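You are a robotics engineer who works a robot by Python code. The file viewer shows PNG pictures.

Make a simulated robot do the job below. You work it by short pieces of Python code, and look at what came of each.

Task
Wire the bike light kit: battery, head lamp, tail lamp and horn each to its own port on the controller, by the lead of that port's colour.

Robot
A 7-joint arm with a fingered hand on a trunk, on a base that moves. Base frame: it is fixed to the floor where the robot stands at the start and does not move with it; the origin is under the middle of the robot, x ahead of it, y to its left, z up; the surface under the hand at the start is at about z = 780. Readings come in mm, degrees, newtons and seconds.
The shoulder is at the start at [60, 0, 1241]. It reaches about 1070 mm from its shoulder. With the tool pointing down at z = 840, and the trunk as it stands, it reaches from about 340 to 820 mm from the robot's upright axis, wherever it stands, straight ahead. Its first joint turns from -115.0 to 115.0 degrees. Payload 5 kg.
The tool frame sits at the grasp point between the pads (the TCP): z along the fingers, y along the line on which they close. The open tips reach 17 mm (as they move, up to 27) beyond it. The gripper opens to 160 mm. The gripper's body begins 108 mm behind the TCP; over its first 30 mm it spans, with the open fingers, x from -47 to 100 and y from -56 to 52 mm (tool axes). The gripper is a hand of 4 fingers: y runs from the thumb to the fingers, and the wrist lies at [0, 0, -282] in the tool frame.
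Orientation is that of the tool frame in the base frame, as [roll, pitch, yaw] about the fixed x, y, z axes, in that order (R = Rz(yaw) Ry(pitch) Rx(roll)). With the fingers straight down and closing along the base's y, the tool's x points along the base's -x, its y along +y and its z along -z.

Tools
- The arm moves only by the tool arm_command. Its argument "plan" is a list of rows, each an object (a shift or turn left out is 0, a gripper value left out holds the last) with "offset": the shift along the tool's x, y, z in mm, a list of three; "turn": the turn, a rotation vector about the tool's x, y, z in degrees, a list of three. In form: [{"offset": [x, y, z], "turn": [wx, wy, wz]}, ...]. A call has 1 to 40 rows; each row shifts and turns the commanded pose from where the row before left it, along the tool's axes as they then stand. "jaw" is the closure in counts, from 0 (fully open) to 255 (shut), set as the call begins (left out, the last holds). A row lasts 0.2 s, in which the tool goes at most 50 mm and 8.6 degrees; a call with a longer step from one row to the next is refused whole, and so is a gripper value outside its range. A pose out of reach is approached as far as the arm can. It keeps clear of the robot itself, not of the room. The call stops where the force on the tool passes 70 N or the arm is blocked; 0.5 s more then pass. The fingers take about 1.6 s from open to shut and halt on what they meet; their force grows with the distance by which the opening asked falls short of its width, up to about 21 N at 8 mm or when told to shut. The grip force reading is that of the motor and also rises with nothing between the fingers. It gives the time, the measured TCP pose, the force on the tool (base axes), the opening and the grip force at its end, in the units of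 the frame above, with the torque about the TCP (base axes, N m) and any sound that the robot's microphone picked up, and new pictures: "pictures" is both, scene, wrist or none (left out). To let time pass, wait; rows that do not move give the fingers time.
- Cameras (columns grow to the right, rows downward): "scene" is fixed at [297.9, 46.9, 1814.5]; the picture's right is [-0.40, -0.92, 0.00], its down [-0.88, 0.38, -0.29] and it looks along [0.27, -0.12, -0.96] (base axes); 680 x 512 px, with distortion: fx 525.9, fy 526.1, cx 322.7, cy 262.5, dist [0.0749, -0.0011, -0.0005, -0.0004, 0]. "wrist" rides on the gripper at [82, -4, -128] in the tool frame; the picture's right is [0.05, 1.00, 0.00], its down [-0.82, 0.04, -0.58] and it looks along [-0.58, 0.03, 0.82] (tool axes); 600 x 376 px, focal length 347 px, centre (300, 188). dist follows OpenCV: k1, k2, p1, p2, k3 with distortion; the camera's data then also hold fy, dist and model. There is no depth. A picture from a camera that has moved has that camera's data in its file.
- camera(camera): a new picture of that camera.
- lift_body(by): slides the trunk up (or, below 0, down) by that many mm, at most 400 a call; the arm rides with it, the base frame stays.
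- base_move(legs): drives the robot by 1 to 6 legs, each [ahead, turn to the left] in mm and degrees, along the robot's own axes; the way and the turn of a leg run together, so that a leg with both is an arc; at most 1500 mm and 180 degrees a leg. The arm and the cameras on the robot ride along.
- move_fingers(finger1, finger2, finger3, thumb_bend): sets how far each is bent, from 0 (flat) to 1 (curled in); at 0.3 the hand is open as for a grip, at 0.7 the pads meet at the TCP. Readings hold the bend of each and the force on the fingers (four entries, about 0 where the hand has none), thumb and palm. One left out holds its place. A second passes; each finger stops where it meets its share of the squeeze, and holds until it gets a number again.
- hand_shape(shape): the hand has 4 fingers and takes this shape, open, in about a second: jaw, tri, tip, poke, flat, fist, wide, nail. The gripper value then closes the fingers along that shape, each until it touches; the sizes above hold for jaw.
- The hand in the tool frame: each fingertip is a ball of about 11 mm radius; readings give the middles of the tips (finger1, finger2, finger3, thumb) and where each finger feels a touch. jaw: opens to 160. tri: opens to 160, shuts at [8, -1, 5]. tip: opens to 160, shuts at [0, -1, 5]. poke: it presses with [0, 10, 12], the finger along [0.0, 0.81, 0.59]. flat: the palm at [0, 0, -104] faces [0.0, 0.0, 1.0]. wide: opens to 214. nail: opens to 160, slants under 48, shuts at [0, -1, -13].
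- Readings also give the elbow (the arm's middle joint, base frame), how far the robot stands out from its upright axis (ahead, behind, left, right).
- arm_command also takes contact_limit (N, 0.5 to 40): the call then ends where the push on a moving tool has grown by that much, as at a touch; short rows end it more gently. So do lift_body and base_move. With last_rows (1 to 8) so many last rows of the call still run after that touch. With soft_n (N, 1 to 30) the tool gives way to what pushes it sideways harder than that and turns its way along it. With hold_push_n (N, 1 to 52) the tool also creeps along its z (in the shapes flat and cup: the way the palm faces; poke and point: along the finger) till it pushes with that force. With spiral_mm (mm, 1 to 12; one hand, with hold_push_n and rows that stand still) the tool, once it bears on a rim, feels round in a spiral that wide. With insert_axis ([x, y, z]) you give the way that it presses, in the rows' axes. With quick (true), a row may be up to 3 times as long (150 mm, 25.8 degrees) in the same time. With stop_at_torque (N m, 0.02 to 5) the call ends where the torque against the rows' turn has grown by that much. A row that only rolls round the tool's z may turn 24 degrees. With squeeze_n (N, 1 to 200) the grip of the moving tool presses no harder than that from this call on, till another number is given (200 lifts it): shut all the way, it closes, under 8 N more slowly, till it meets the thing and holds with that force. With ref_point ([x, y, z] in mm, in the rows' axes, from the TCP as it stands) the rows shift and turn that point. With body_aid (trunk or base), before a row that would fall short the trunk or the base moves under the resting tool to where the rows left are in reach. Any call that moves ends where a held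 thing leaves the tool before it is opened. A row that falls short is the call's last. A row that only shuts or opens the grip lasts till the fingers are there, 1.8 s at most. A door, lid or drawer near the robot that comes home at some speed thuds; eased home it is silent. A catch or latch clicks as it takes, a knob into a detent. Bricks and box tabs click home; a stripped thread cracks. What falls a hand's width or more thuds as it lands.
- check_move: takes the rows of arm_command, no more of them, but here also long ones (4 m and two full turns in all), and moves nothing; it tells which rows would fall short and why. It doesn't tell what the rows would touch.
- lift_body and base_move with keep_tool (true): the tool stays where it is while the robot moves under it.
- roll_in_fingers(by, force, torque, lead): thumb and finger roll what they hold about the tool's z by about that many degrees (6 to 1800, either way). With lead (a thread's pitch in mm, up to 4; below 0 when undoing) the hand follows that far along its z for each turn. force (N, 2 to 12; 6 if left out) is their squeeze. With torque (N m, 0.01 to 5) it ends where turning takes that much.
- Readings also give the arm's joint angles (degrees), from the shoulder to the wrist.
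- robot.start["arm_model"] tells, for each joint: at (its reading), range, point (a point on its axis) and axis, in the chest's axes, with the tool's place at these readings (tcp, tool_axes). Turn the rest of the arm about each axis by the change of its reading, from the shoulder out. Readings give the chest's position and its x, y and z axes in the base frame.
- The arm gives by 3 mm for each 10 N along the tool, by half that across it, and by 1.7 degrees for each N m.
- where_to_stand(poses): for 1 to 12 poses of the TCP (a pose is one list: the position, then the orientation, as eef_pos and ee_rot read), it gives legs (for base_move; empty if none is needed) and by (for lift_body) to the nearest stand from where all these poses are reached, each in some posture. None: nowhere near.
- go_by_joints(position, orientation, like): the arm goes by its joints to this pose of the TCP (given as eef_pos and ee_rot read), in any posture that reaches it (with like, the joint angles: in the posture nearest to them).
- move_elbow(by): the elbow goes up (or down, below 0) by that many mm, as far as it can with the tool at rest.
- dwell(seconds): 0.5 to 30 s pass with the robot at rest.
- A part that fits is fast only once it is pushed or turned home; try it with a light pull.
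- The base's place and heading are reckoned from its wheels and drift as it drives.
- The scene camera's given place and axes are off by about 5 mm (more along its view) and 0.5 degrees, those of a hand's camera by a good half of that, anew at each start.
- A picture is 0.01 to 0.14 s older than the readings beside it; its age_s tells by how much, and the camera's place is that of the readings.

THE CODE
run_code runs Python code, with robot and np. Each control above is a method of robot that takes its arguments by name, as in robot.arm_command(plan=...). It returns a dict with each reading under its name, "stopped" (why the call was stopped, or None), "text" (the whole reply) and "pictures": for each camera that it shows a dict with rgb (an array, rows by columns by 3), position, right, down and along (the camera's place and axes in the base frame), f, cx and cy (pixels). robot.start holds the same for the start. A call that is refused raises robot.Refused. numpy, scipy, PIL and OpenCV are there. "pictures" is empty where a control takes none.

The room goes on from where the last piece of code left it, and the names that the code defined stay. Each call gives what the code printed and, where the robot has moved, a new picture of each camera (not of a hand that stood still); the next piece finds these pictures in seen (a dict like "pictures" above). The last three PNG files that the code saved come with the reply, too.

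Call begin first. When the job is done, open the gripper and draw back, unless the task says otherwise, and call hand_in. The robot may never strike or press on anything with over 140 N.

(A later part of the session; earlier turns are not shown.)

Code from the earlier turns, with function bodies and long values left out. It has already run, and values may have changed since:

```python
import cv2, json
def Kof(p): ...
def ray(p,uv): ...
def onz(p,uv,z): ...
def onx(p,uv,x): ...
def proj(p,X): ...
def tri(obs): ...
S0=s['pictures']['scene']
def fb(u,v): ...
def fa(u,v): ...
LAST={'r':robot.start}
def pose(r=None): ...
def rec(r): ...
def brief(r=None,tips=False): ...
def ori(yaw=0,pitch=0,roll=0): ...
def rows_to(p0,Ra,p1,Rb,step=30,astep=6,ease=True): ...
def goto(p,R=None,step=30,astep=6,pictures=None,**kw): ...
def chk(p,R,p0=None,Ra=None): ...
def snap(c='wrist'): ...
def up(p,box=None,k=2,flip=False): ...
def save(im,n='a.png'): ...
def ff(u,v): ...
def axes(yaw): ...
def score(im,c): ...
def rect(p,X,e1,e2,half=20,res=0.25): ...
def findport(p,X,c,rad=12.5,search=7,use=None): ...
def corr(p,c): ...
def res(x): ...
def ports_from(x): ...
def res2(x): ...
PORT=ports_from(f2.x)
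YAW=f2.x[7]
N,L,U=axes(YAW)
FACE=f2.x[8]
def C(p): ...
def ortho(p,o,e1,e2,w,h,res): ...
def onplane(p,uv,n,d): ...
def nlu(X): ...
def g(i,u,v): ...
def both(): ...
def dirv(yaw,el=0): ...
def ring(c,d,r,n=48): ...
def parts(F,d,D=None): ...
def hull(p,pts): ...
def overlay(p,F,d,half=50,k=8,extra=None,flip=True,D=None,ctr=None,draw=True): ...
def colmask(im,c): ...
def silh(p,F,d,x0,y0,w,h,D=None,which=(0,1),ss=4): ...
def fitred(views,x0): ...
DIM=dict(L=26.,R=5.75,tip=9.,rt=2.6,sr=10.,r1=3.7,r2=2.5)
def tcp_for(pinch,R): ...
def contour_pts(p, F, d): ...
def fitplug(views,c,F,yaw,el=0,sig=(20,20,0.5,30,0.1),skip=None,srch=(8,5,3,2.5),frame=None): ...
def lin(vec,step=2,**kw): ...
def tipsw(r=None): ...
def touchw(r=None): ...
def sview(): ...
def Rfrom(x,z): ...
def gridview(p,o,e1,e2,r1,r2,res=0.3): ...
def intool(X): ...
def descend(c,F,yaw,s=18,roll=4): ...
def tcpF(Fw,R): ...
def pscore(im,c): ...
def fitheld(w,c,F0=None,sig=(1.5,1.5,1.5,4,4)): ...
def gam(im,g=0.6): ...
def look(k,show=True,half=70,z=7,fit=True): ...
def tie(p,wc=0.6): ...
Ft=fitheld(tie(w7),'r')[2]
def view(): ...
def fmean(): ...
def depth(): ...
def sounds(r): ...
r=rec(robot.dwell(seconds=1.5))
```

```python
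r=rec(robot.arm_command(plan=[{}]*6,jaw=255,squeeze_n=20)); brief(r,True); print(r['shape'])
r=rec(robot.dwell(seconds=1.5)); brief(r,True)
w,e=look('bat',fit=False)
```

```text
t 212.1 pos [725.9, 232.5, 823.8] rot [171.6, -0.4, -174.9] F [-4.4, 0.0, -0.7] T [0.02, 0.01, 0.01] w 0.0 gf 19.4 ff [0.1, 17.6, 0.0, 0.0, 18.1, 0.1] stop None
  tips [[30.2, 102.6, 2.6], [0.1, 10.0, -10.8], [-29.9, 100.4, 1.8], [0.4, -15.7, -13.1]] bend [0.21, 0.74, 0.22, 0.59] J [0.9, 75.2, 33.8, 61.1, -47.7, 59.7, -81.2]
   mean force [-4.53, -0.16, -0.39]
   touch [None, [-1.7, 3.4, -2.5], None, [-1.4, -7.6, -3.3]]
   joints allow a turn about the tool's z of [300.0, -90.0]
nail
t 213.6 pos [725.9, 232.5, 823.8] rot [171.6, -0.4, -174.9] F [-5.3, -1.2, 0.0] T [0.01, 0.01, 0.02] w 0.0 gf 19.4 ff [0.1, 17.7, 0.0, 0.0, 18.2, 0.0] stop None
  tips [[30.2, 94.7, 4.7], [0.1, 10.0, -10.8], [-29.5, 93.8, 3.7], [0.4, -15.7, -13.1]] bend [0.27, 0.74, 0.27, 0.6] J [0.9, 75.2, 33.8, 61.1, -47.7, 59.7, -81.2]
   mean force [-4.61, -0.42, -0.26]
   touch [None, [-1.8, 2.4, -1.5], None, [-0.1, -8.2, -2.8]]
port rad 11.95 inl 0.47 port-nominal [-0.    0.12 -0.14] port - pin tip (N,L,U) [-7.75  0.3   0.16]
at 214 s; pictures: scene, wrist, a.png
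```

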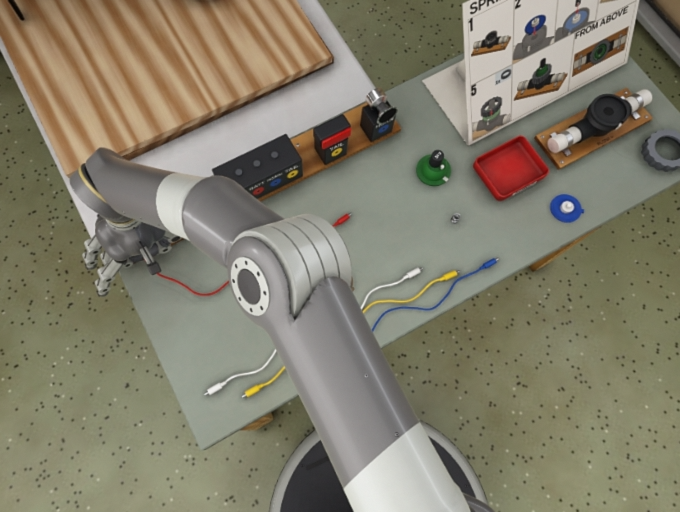

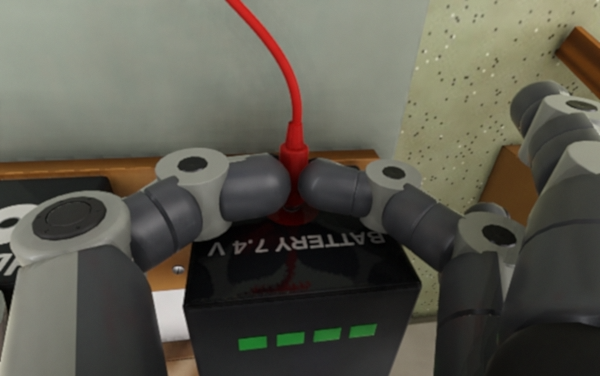

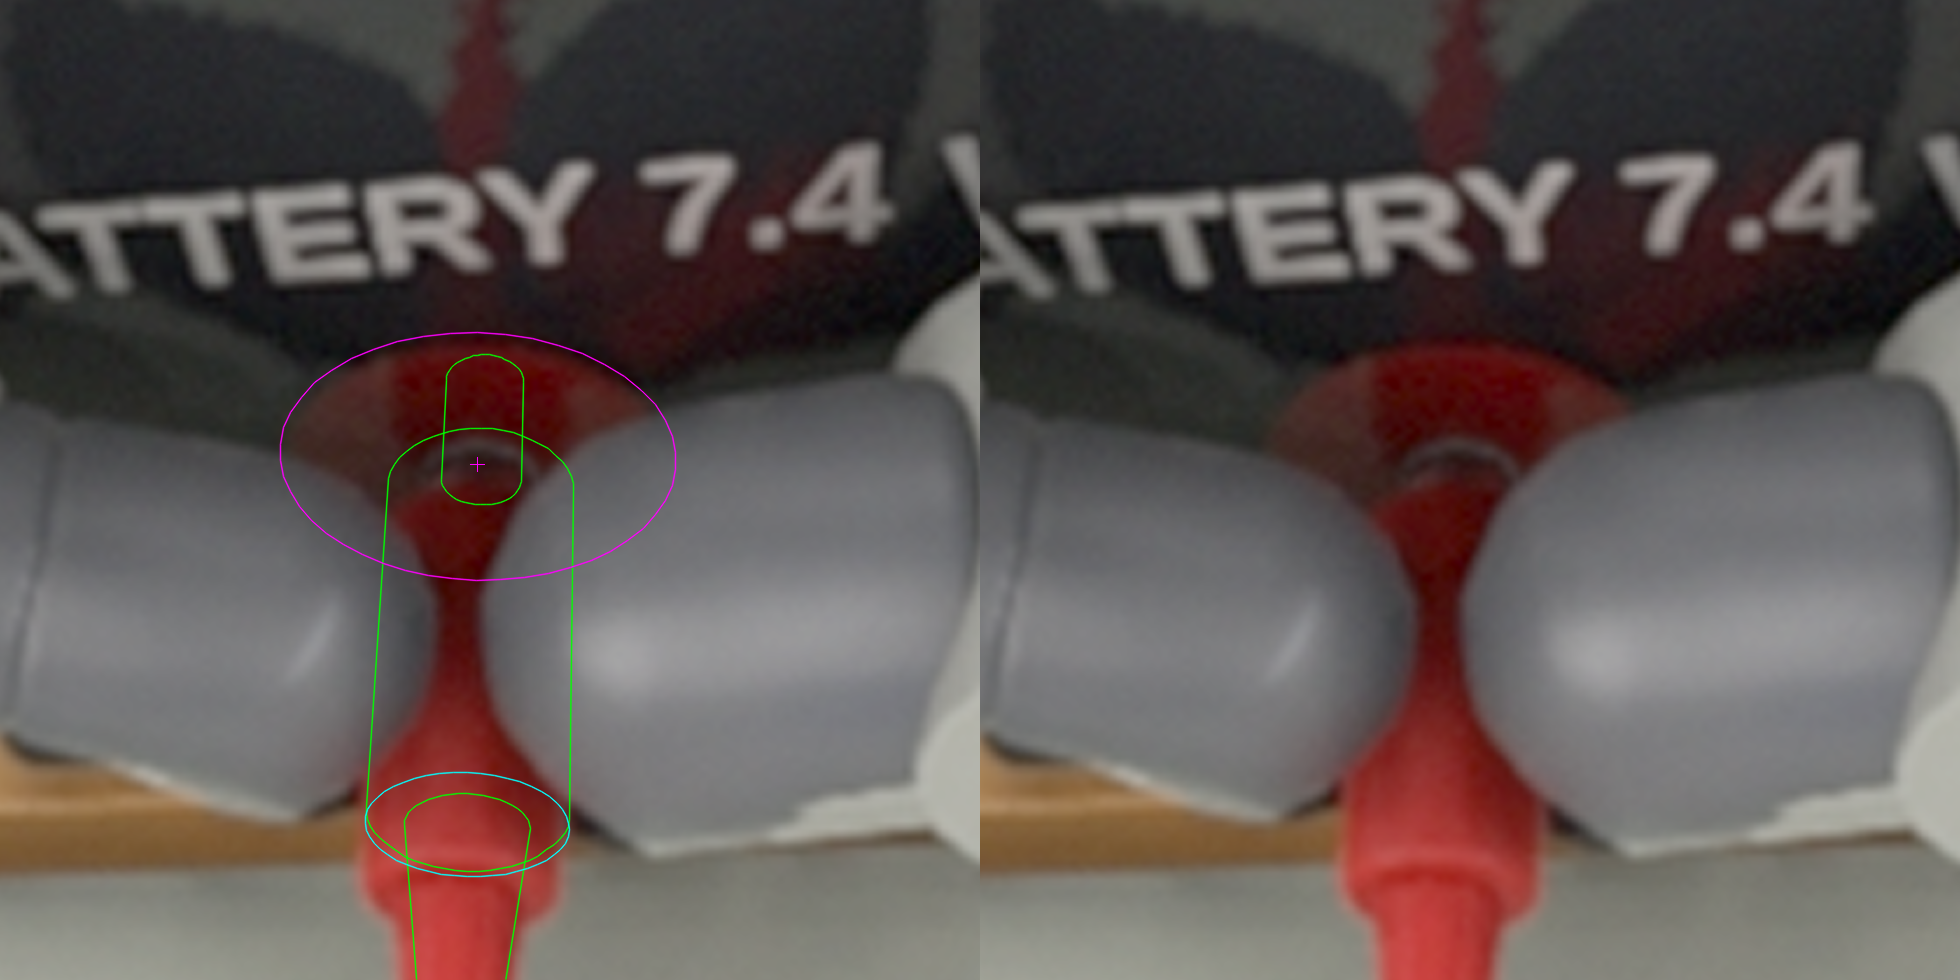

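```python
def track(wa,wb,box):
    a=cv2.resize(wa['rgb'][box[1]:box[3],box[0]:box[2]],None,fx=5,fy=5,interpolation=cv2.INTER_CUBIC)
    m=18
    b=cv2.resize(wb['rgb'][box[1]-m:box[3]+m,box[0]-6:box[2]+6],None,fx=5,fy=5,interpolation=cv2.INTER_CUBIC)
    s_=cv2.matchTemplate(b,a,cv2.TM_CCOEFF_NORMED);_,mx,_,loc=cv2.minMaxLoc(s_)
    return np.array([loc[0]/5-6,loc[1]/5-m]),round(mx,2)
wref=w
for i in range(5):
    r=lin(N*0.9,0.45); sd=sounds(r); f=fmean(); w=view()
    print(i,'depth',round(depth(),1),'F',f,'ff',LAST['r']['finger forces'],LAST['r'].get('touch'),sd,r['stopped'],'rear',track(wref,w,(284,122,306,150)),'text',track(wref,w,(250,232,330,256)))
    if f[0]<-14 or abs(f[1])>4 or abs(f[2])>4: break
w,e=look('bat',fit=False)
```

```text
0 depth 8.1 F [-4.46 -0.08 -0.33] ff [0.0, 17.6, 0.1, 0.0, 18.2, 0.0] [None, [-1.0, 2.5, -2.2], None, [-0.6, -7.5, -2.6]] {} None rear (array([0., 0.]), 1.0) text (array([0., 0.]), 1.0)
1 depth 8.4 F [-5.47 -0.72 -0.83] ff [0.0, 17.3, 0.0, 0.0, 18.9, 0.0] [None, [-1.5, 2.7, -1.5], None, [-0.5, -7.4, -3.0]] {} None rear (array([-0.2,  0. ]), 1.0) text (array([-0.2, -0.2]), 0.99)
2 depth 8.5 F [-8.65 -1.85  0.54] ff [0.0, 17.4, 0.0, 0.0, 20.0, 0.0] [None, [-1.3, 2.9, -1.9], None, [-1.0, -8.7, -2.6]] {} None rear (array([-0.2, -0.2]), 1.0) text (array([-0.6, -0.2]), 0.99)
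3 depth 8.6 F [-11.16  -1.7    2.16] ff [0.0, 18.0, 0.0, 0.1, 20.6, 0.0] [None, [0.1, 2.7, -2.4], None, [-0.3, -8.7, -2.9]] {} None rear (array([-0.2, -0.2]), 1.0) text (array([-0.6,  0. ]), 1.0)
4 depth 8.6 F [-10.79  -2.15   1.83] ff [0.1, 18.1, 0.0, 0.1, 20.7, 0.0] [None, [-0.3, 2.4, -2.0], None, [-0.6, -8.0, -2.7]] {} None rear (array([-0.2, -0.2]), 1.0) text (array([-0.6, -0.2]), 0.99)
port rad 12.18 inl 0.49 port-nominal [-0.    0.34 -0.68] port - pin tip (N,L,U) [-7.98  0.06  0.03]
at 219 s; pictures: scene, wrist, a.png
```

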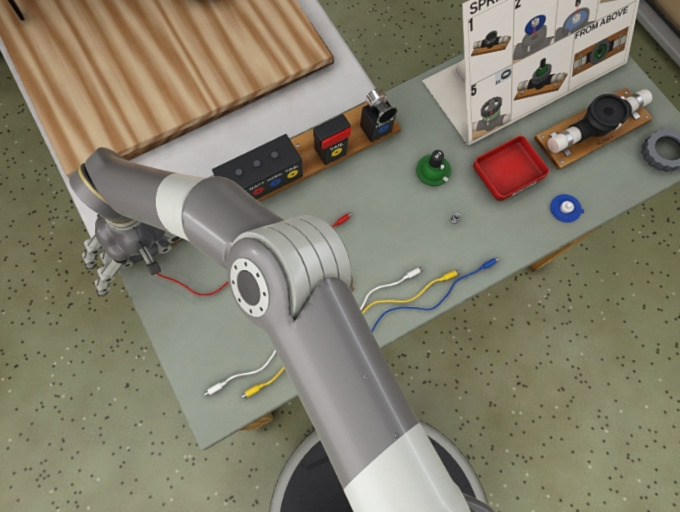

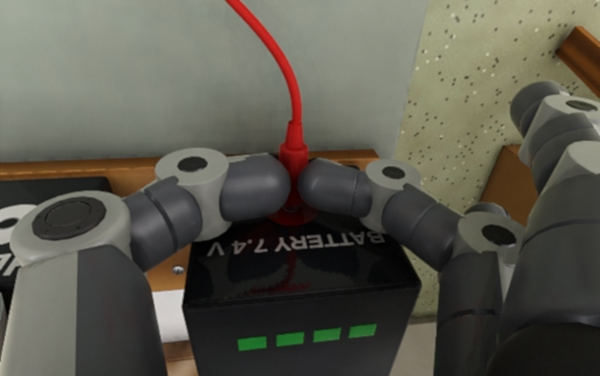

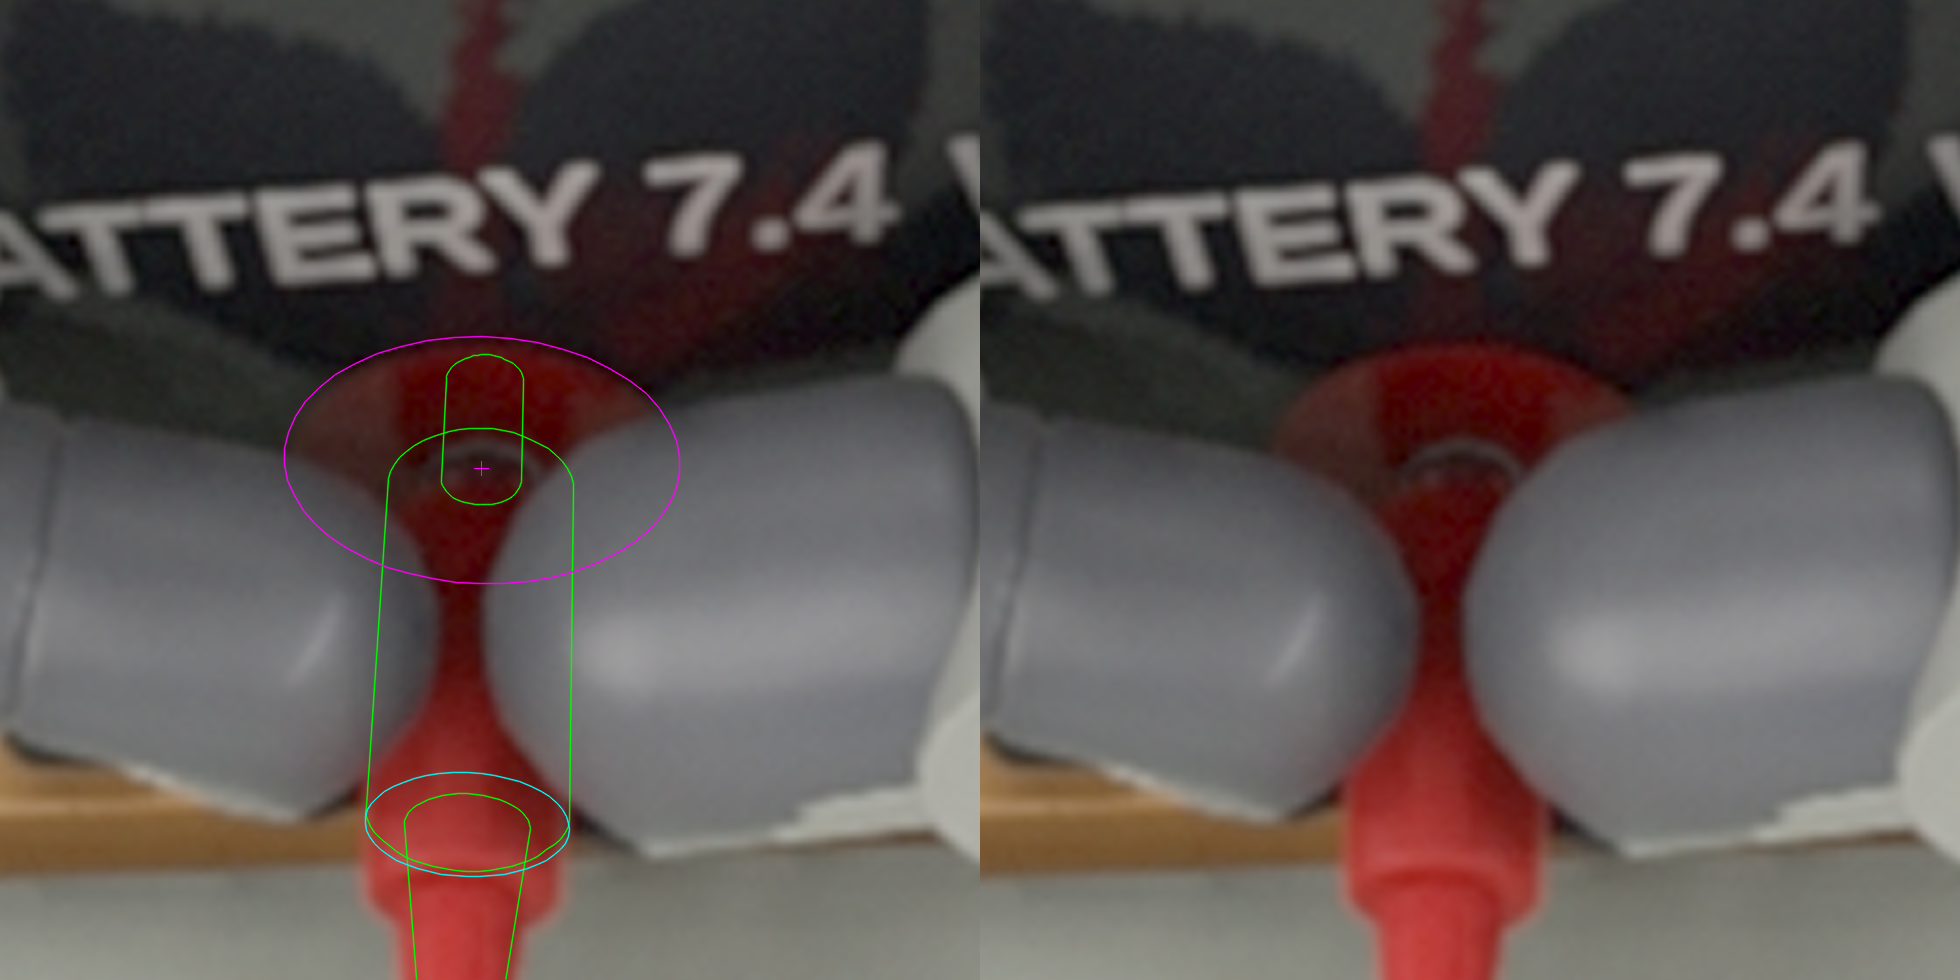

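```python
def st(tag):
    f=fmean(); w=view()
    print(tag,'tcp',nlu(pose()[0]),'F',f,'ff',LAST['r']['finger forces'],'rear',track(wref,w,(284,122,306,150)),'text',track(wref,w,(250,232,330,256)));return f
for tag,v in [('right',-L*0.6),('up',U*0.6),('right',-L*0.5),('up',U*0.5)]:
    r=lin(v,0.3); print(sounds(r)); f=st(tag)
w,e=look('bat',fit=False)
```

```text
{}
right tcp [744.65 166.22 824.8 ] F [-10.82  -1.91   1.98] ff [0.1, 18.0, 0.0, 0.1, 20.6, 0.1] rear (array([-0.2, -0.2]), 1.0) text (array([-0.6, -0.2]), 0.99)
{}
up tcp [745.17 166.47 823.9 ] F [-8.87  0.39  0.33] ff [0.0, 18.3, 0.0, 0.0, 19.1, 0.0] rear (array([-0.2, -0.2]), 1.0) text (array([ 0. , -2.6]), 0.99)
{}
right tcp [745.17 166.47 823.9 ] F [-8.48  0.64  0.22] ff [0.0, 18.4, 0.1, 0.0, 19.0, 0.0] rear (array([-0.2, -0.2]), 1.0) text (array([ 0. , -2.8]), 0.99)
{}
up tcp [745.18 166.57 823.9 ] F [-7.66 -0.64  0.09] ff [0.1, 17.9, 0.1, 0.0, 19.3, 0.0] rear (array([-0.2, -0.2]), 1.0) text (array([-0.2, -2.8]), 0.99)
port rad 12.92 inl 0.42 port-nominal [-0.   -0.13 -2.23] port - pin tip (N,L,U) [-9.82  0.18 -0.47]
at 223 s; pictures: scene, wrist, a.png
```

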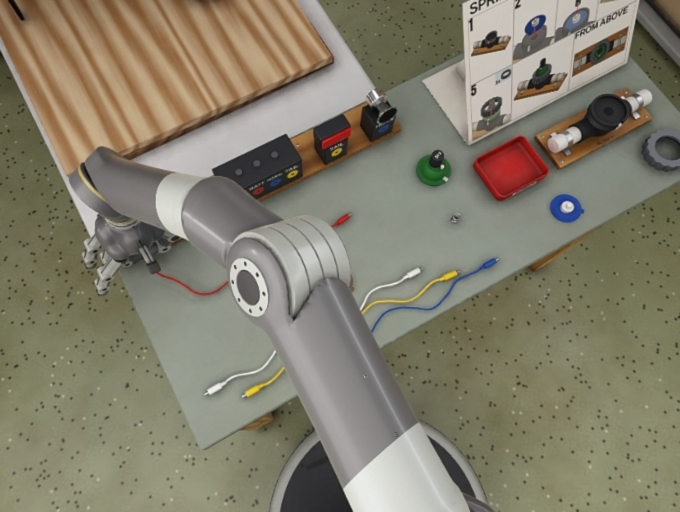

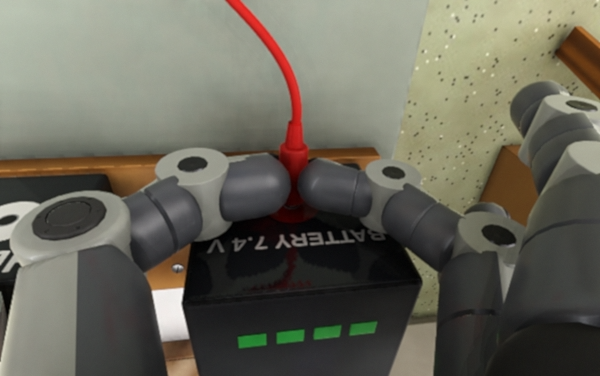

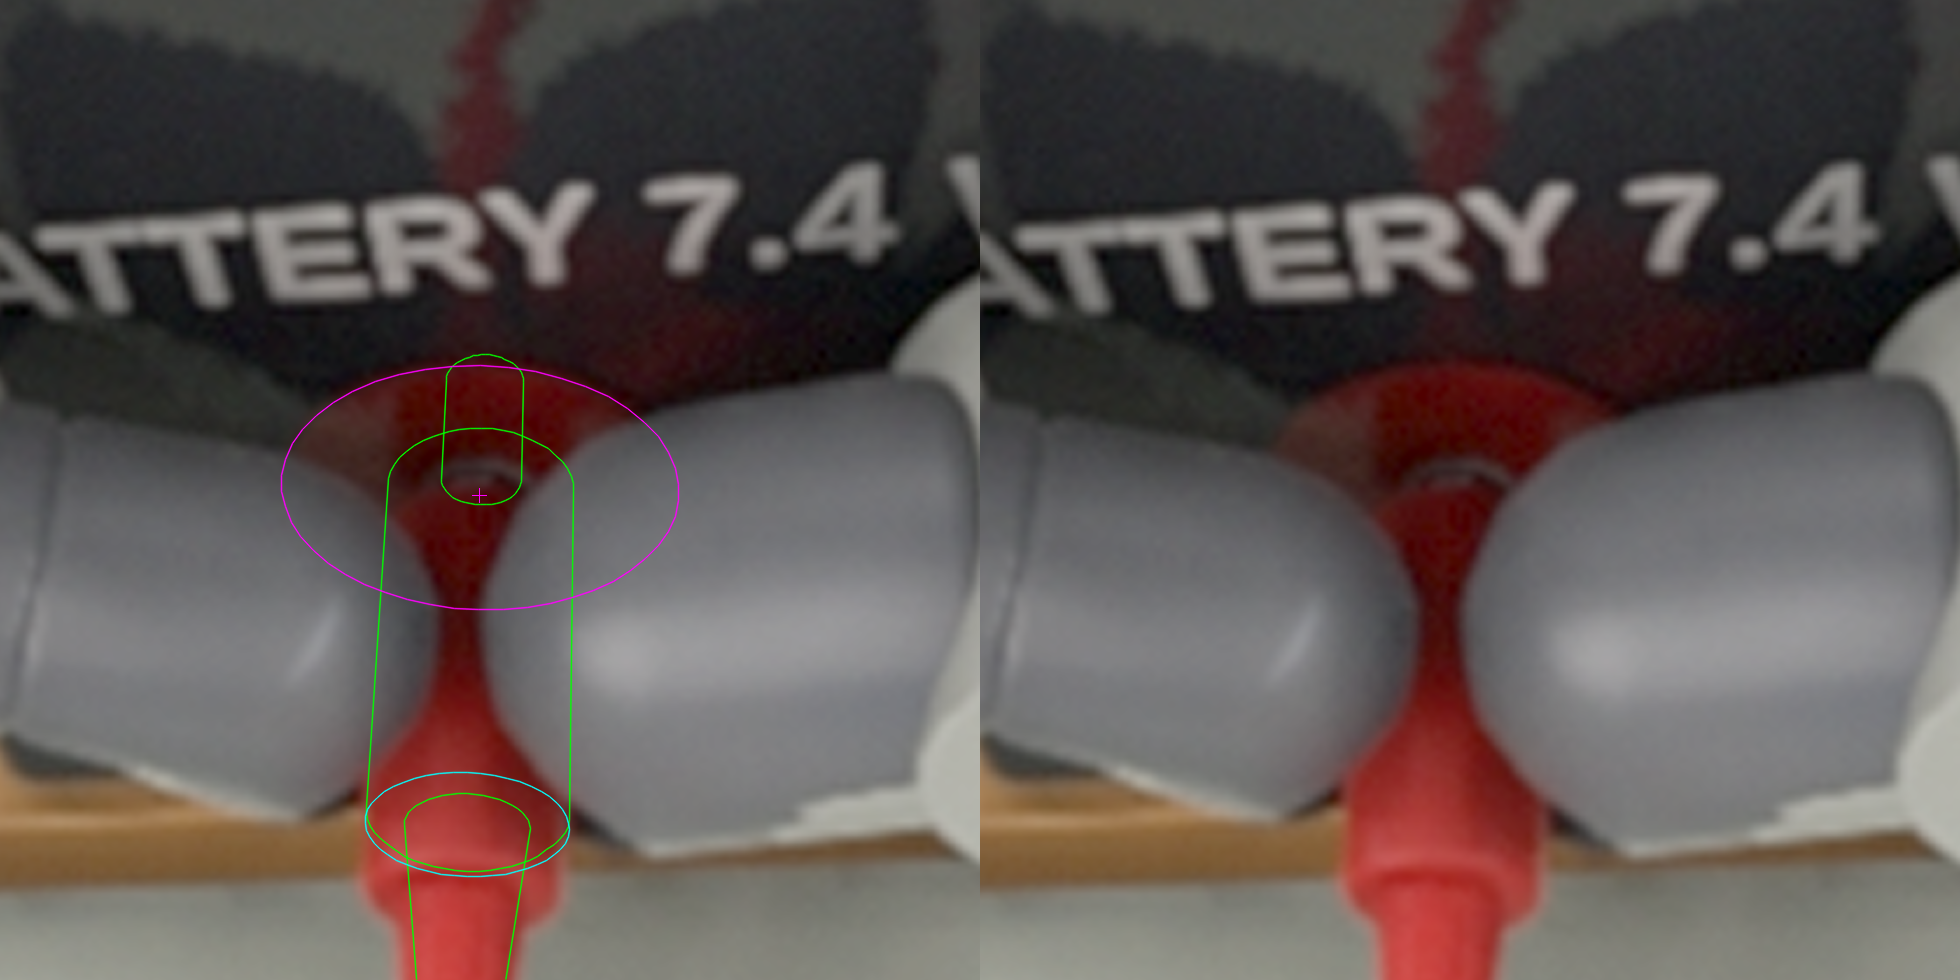

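```python
for i in range(6):
    f=nlu(np.array(LAST['r']['mean force']))
    side=np.clip(f[1:]*0.25,-0.5,0.5)*(np.abs(f[1:])>0.8)
    r=lin(N*0.9+L*side[0]+U*side[1],0.45); print(sounds(r),r['stopped']); f=st(i); print('   ',LAST['r'].get('touch'))
    if f[0]<-14: break
w,e=look('bat',fit=False)
```

```text
{} None
0 tcp [746.64 166.03 824.6 ] F [-8.4   0.34 -0.2 ] ff [0.0, 18.2, 0.1, 0.1, 19.2, 0.0] rear (array([-0.2, -0.2]), 1.0) text (array([ 0. , -4.8]), 0.99)
    [None, [-1.0, 2.4, -2.0], None, [-1.3, -8.6, -2.9]]
{'heard': 'snap'} None
1 tcp [747.7  166.64 825.1 ] F [-8.62  0.26 -0.22] ff [0.0, 18.0, 0.0, 0.1, 19.0, 0.0] rear (array([-0.2, -0.4]), 0.99) text (array([ 0.2, -6.8]), 0.98)
    [None, [-0.4, 3.6, -2.7], None, [-1.2, -7.4, -3.1]]
{} None
2 tcp [749.11 165.6  825.7 ] F [-9.16  0.17 -0.09] ff [0.0, 18.1, 0.0, 0.0, 19.2, 0.0] rear (array([-0.2, -0.4]), 0.99) text (array([ 0.2, -7.8]), 0.98)
    [None, [-1.6, 3.2, -1.6], None, [-0.9, -8.3, -2.5]]
{} None
3 tcp [749.11 165.6  825.7 ] F [-9.47  0.08 -0.18] ff [0.0, 18.1, 0.0, 0.0, 19.3, 0.0] rear (array([-0.2, -0.4]), 1.0) text (array([ 0.2, -7.8]), 0.98)
    [None, [-2.1, 3.0, -2.6], None, [-0.7, -8.1, -3.7]]
{} None
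4 tcp [749.11 165.6  825.7 ] F [-11.4    0.54  -0.06] ff [0.0, 18.2, 0.1, 0.0, 19.2, 0.0] rear (array([-0.2, -0.4]), 0.99) text (array([ 0.2, -8. ]), 0.98)
    [None, [-3.1, 2.8, -1.9], None, [-0.6, -8.7, -3.7]]
{} None
5 tcp [747.07 164.18 824.4 ] F [-12.82   0.64   2.43] ff [0.1, 19.5, 0.1, 0.1, 21.9, 0.0] rear (array([ 0. , -1.6]), 0.99) text (array([ 0.4, -9.6]), 0.97)
    [None, [-2.6, 2.4, -2.3], None, [-2.2, -7.9, -2.9]]
port rad 15.28 inl 0.44 port-nominal [ 0.   -0.58 -5.76] port - pin tip (N,L,U) [-11.99   0.45  -4.53]
at 230 s; pictures: scene, wrist, a.png
```

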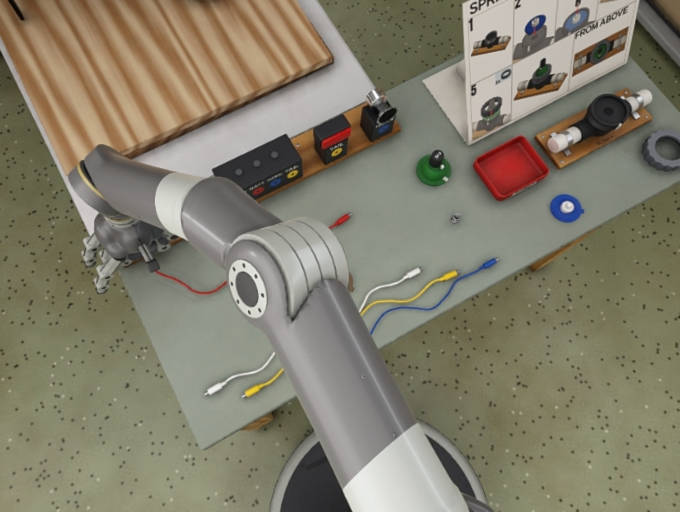

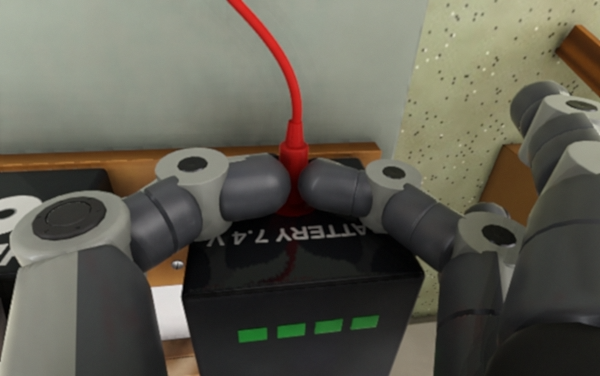

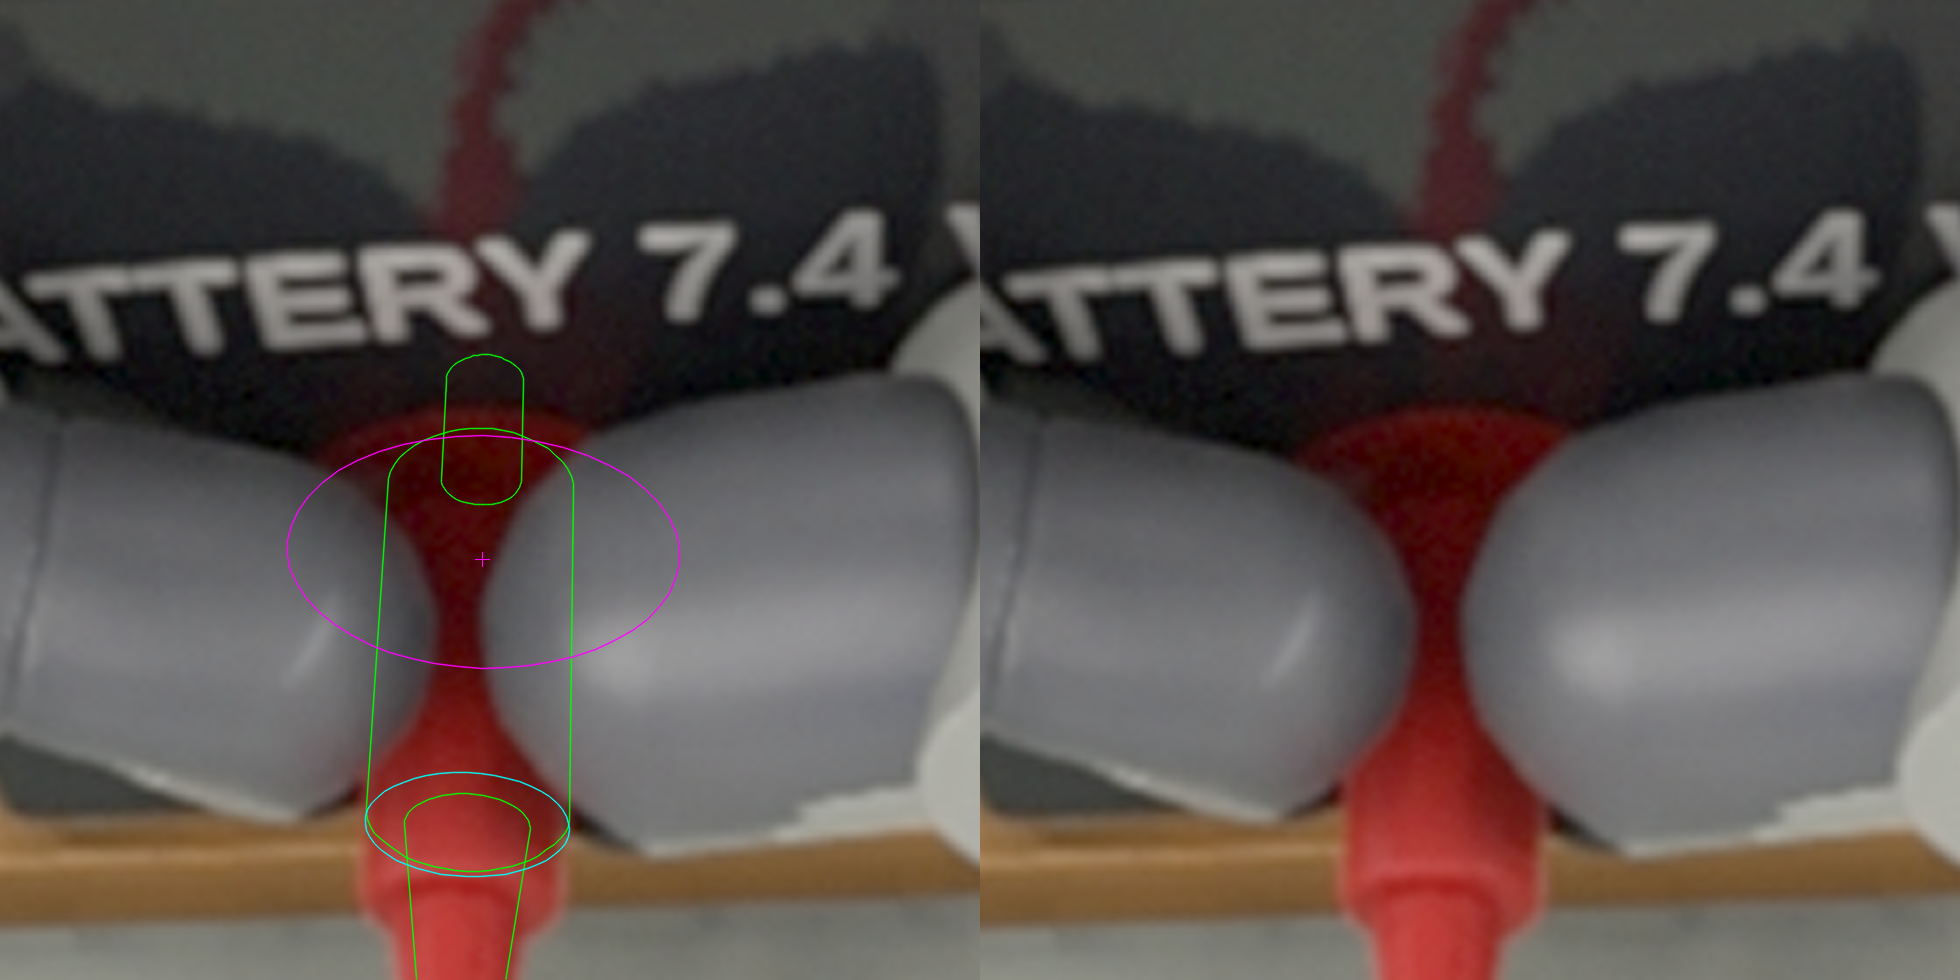

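```python
def unload(target=0.0,maxn=14):
    for i in range(maxn):
        f=nlu(np.array(LAST['r']['mean force']))
        if f[0]>target-0.8: break
        side=np.clip(f[1:]*0.25,-0.5,0.5)*(np.abs(f[1:])>0.8)
        r=lin(-N*(1.0 if f[0]<target-4 else 0.6)+L*side[0]+U*side[1],0.5); f=fmean(); print('  unload',f,sounds(r))
    return f
unload(2.5); st('pull')
r=rec(robot.arm_command(plan=[{}]*5,jaw=212)); brief(r,True)
r=lin(-N*6,2); r=lin(-N*10+U*25,6); r=lin(-N*40+U*20,10); brief(r)
w=view()
x,info=fitplug([C(w)],'r',PORT['bat'],YAW,0,sig=(3,3,3,5,5),srch=(3,2.5));print(nlu(x[:3])-nlu(PORT['bat']),x[3:],info)
ww=dict(C(w));ww['rgb']=gam(w['rgb'])
save(np.hstack([overlay(ww,PORT['bat'],N,60,8,extra=[ring(PORT['bat'],N,12.9)]),overlay(ww,PORT['bat'],N,60,8,draw=False)]))
```

```text
unload [-11.57   0.93   0.26] {}
  unload [-10.01   0.15   0.45] {}
  unload [-8.06 -0.21 -0.48] {}
  unload [-4.76  0.65 -1.01] {}
  unload [-2.82  0.28 -1.27] {}
  unload [-1.54  1.96  0.19] {}
  unload [-1.16  0.8   0.33] {}
  unload [ 1.88 -0.59  0.72] {}
pull tcp [746.96 164.09 824.6 ] F [ 2.52 -0.98  0.66] ff [0.0, 18.1, 0.1, 0.1, 21.5, 0.1] rear (array([ 0. , -1.4]), 0.99) text (array([ 0.4, -9.6]), 0.97)
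t 241.7 pos [729.6, 233.4, 825.3] rot [171.6, -0.3, -175.0] F [0.1, -0.6, -0.5] T [-0.01, 0.05, 0.02] w 26.9 gf 0.1 ff [0.0, 0.0, 0.1, 0.0, 0.1, 0.1] stop None
  tips [[30.1, 124.6, -15.2], [0.3, 24.2, -12.1], [-30.2, 124.8, -14.3], [0.3, -26.2, -14.4]] bend [0.01, 0.69, 0.01, 0.54] J [0.6, 75.5, 33.6, 60.1, -47.6, 60.2, -81.7]
   mean force [0.41, -0.31, 0.3]
   joints allow a turn about the tool's z of [300.0, -90.0]
t 245.5 pos [674.4, 227.0, 871.4] rot [171.6, -0.2, -175.0] F [0.2, -0.5, -0.4] T [0.01, -0.03, 0.0] w 26.9 gf 0.0 ff [0.0, 0.0, 0.1, 0.0, 0.0, 0.0] stop None
   joints allow a turn about the tool's z of [320.0, -100.0]
[-0.2  -0.12  0.24] [ 5.39 -0.85] {'n': 77, 'med': 0.53, 'grow': 0.81}
at 245 s; pictures: scene, wrist, a.png
```

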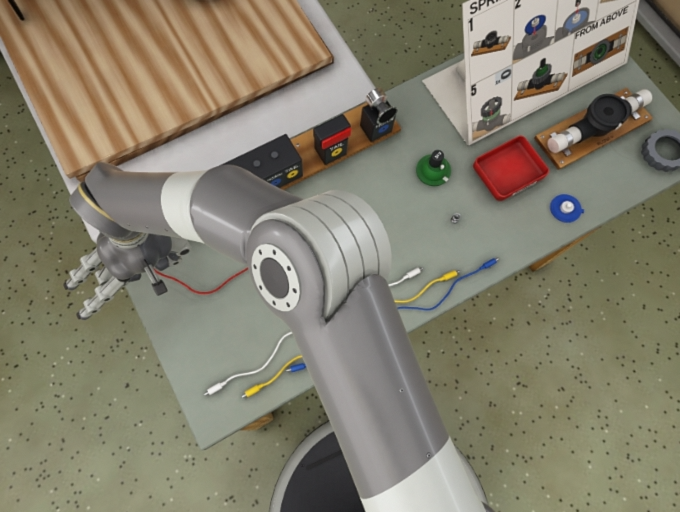

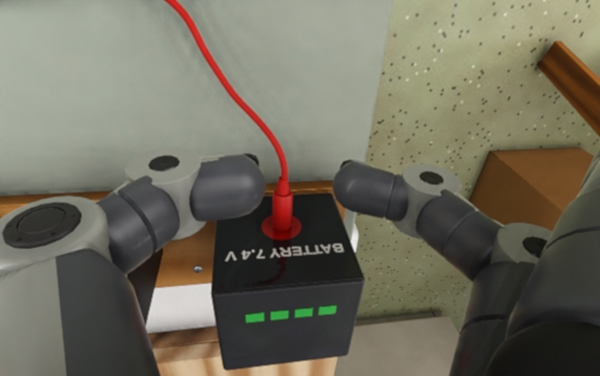

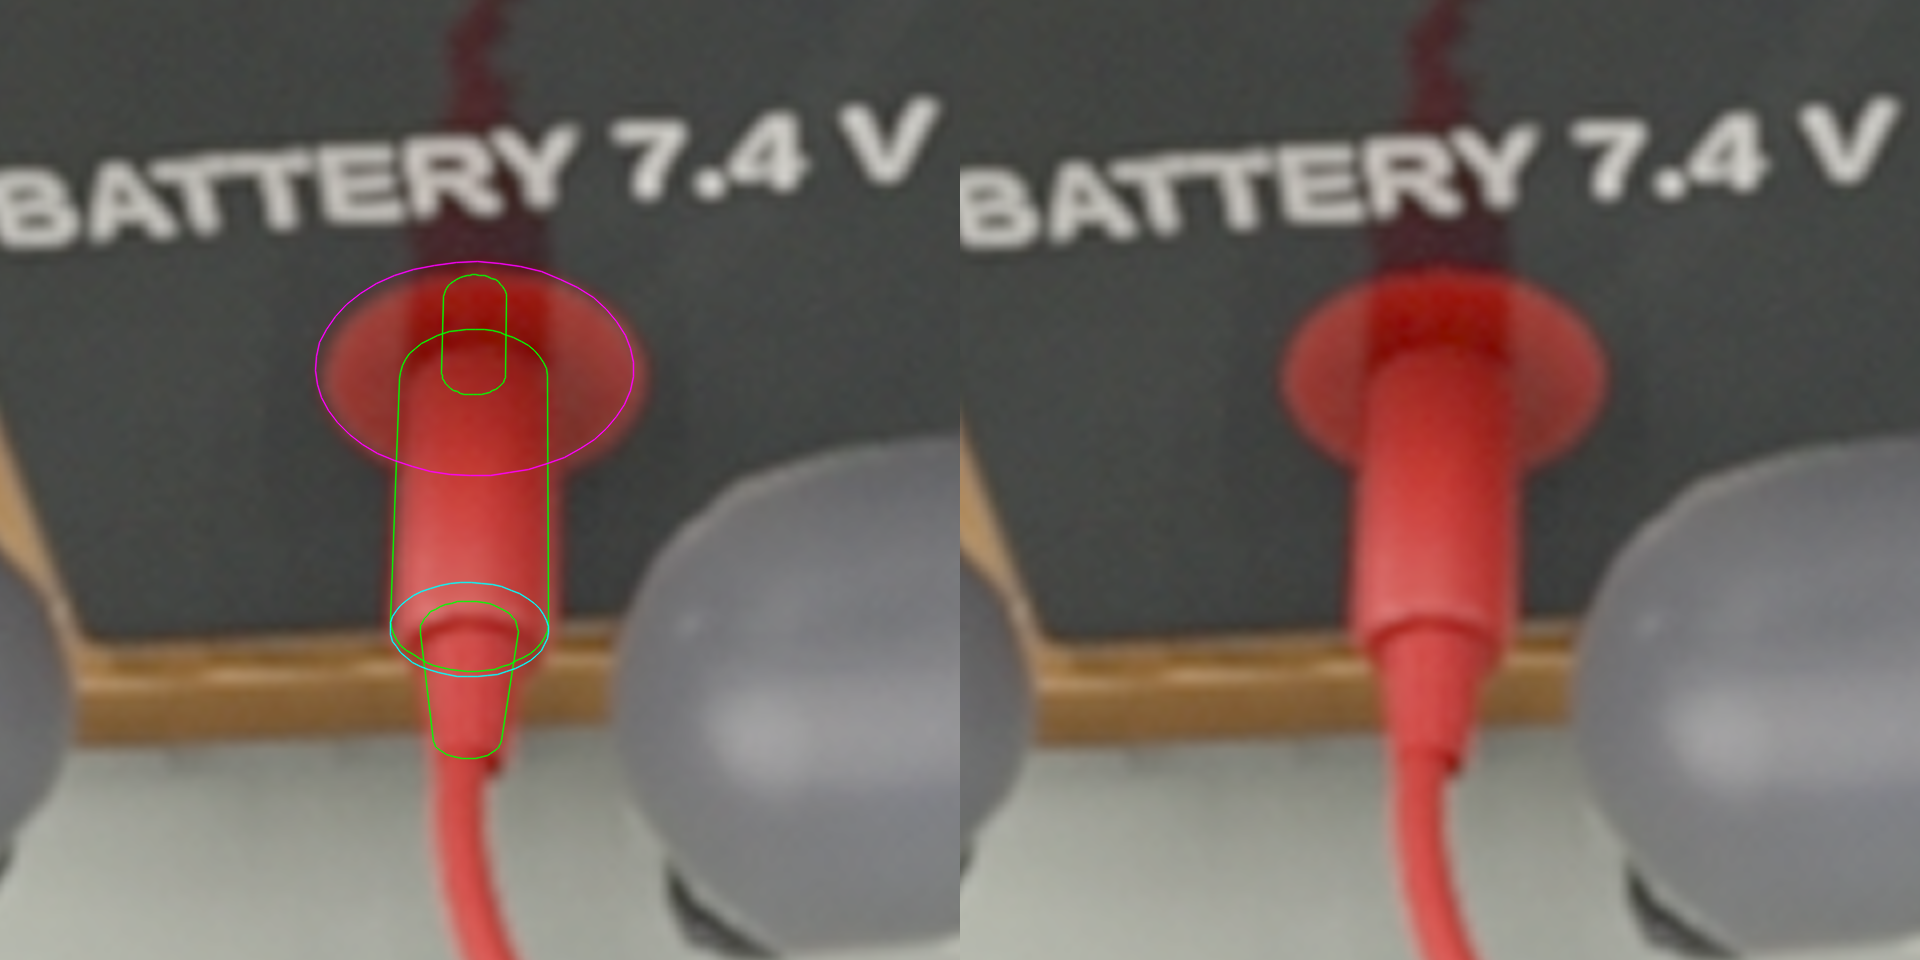

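```python
J0=[56.1,28.3,15.7,99.3,-26.2,62.9,-143.8]
def eul(R): return [float(v) for v in R.as_euler('xyz',degrees=True)]
def joints_to(p,R,like=None):
    kw={'like':like} if like is not None else {}
    r=rec(robot.go_by_joints(position=[float(v) for v in p],orientation=eul(R),**kw));return r
def park():
    p_,R_=pose()
    if p_[2]<1000: goto([min(p_[0],640),max(p_[1],-250),1020],R_)
    r=goto([500,-300,1080],ori(0,0,0)); r=joints_to([457,-382,1080],ori(0,0,0),J0); return r
r=park(); brief(r,True)
def topmap(p,z=783,x=(330,860),y=(-520,310),res=0.7):
    im=ortho(p,np.array([x[1],y[1],z]),np.array([0,-1.,0]),np.array([-1.,0,0]),y[1]-y[0],x[1]-x[0],res)
    ov=im.copy()
    for t in range(-500,900,50):
        if y[0]<t<y[1]: X=int((y[1]-t)/res);cv2.line(ov,(X,0),(X,im.shape[0]),(0,255,255),1);cv2.putText(im,str(t),(X+2,12),0,0.4,(255,255,0))
        if x[0]<t<x[1]: Y=int((x[1]-t)/res);cv2.line(ov,(0,Y),(im.shape[1],Y),(0,255,255),1);cv2.putText(im,str(t),(2,Y-2),0,0.4,(255,255,0))
    return cv2.addWeighted(im,0.85,ov,0.15,0)
S1=snap('scene');save(topmap(S1));save(topmap(S0),'b.png')
```

```text
t 253.6 pos [457.4, -382.2, 1081.1] rot [-179.7, -0.1, -179.9] F [-0.9, 0.5, 0.1] T [-0.04, -0.01, 0.0] w 26.9 gf 0.0 ff [0.0, 0.1, 0.0, 0.1, 0.0, 0.1] stop None
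  tips [[30.2, 124.2, -14.1], [0.3, 24.2, -12.1], [-30.2, 124.8, -14.3], [0.3, -26.2, -14.4]] bend [0.01, 0.69, 0.01, 0.54] J [56.3, 27.9, 15.8, 99.6, -26.2, 62.8, -143.9]
at 254 s; pictures: scene, wrist, a.png, b.png
```

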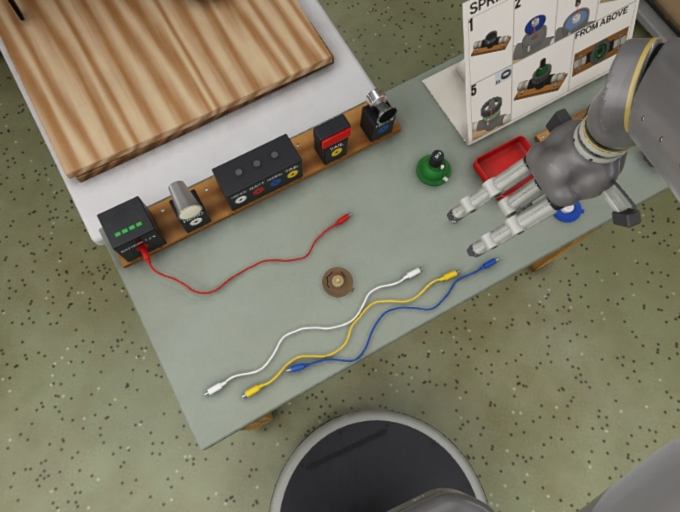

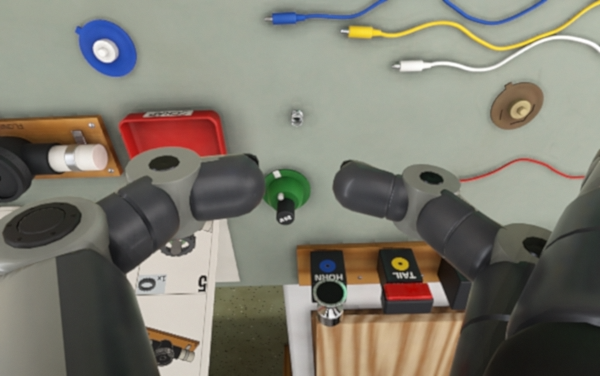

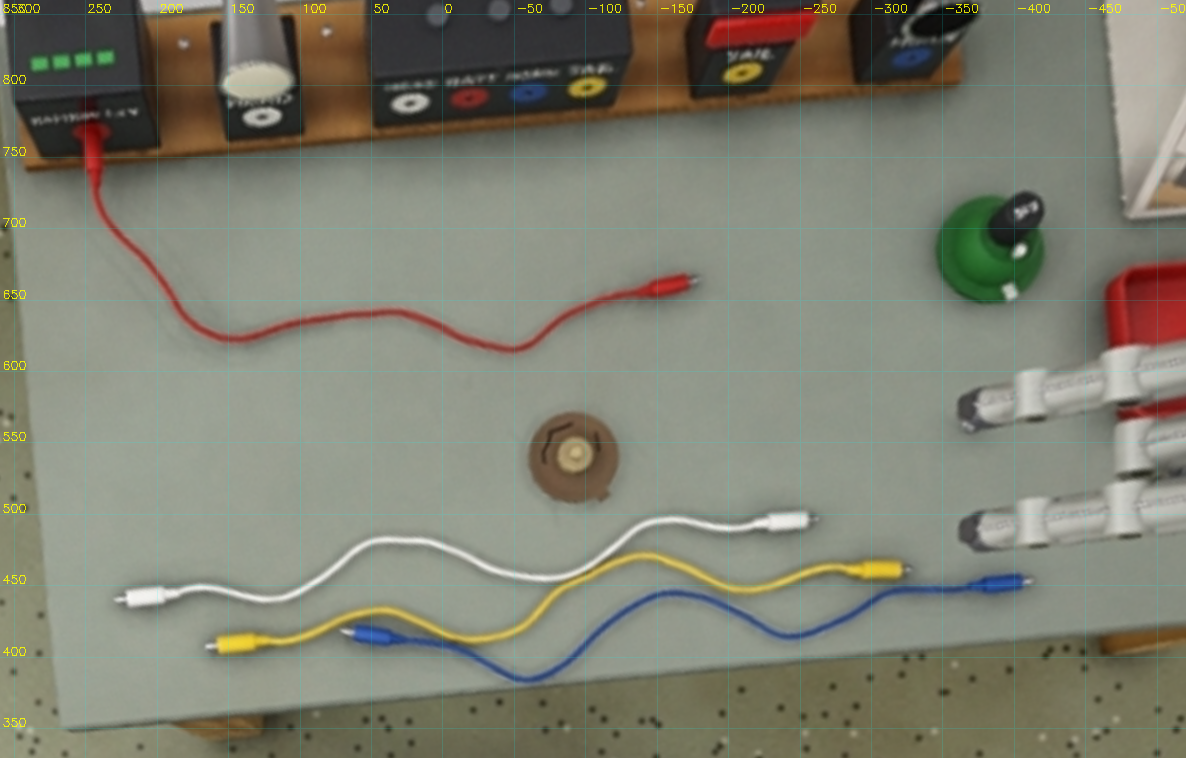

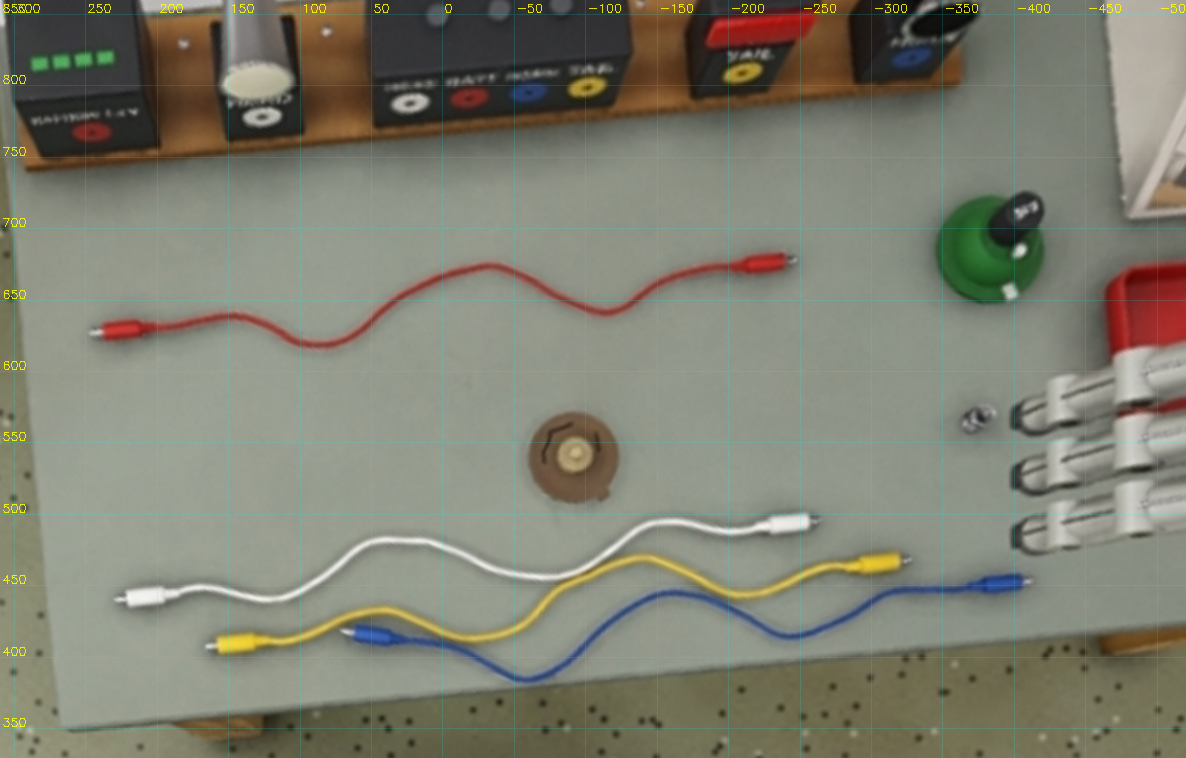

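```python
Rg=ori(100,0,3)
r=goto([600,-200,1020],ori(0,0,0))
print(chk(tcp_for([658,-165,900],Rg),Rg))
p_,R_=pose()
rows=[{'turn':[0,0,20]}]*13
print(robot.check_move(plan=rows+[{'offset':[0,0,0]}])['text'])
```

```text
would fall short: row 4 (row 4: joint 7 at its end (1 is at the shoulder); short by 26.0 mm and 17.0 degrees; another posture of the arm reaches the last pose; with body_aid the robot looks for a place from which the rows are in reach)
fingertips at the last pose, as now bent (base frame): [[540.0, -217.0, 907.0], [633.0, -170.0, 900.0], [528.0, -158.0, 908.0], [682.0, -162.0, 899.0]]
every row is in reach
fingertips at the last pose, as now bent (base frame): [[483.0, -251.0, 1034.0], [576.0, -204.0, 1032.0], [472.0, -192.0, 1035.0], [626.0, -195.0, 1034.0]]
at 256 s; pictures: scene, wrist
```

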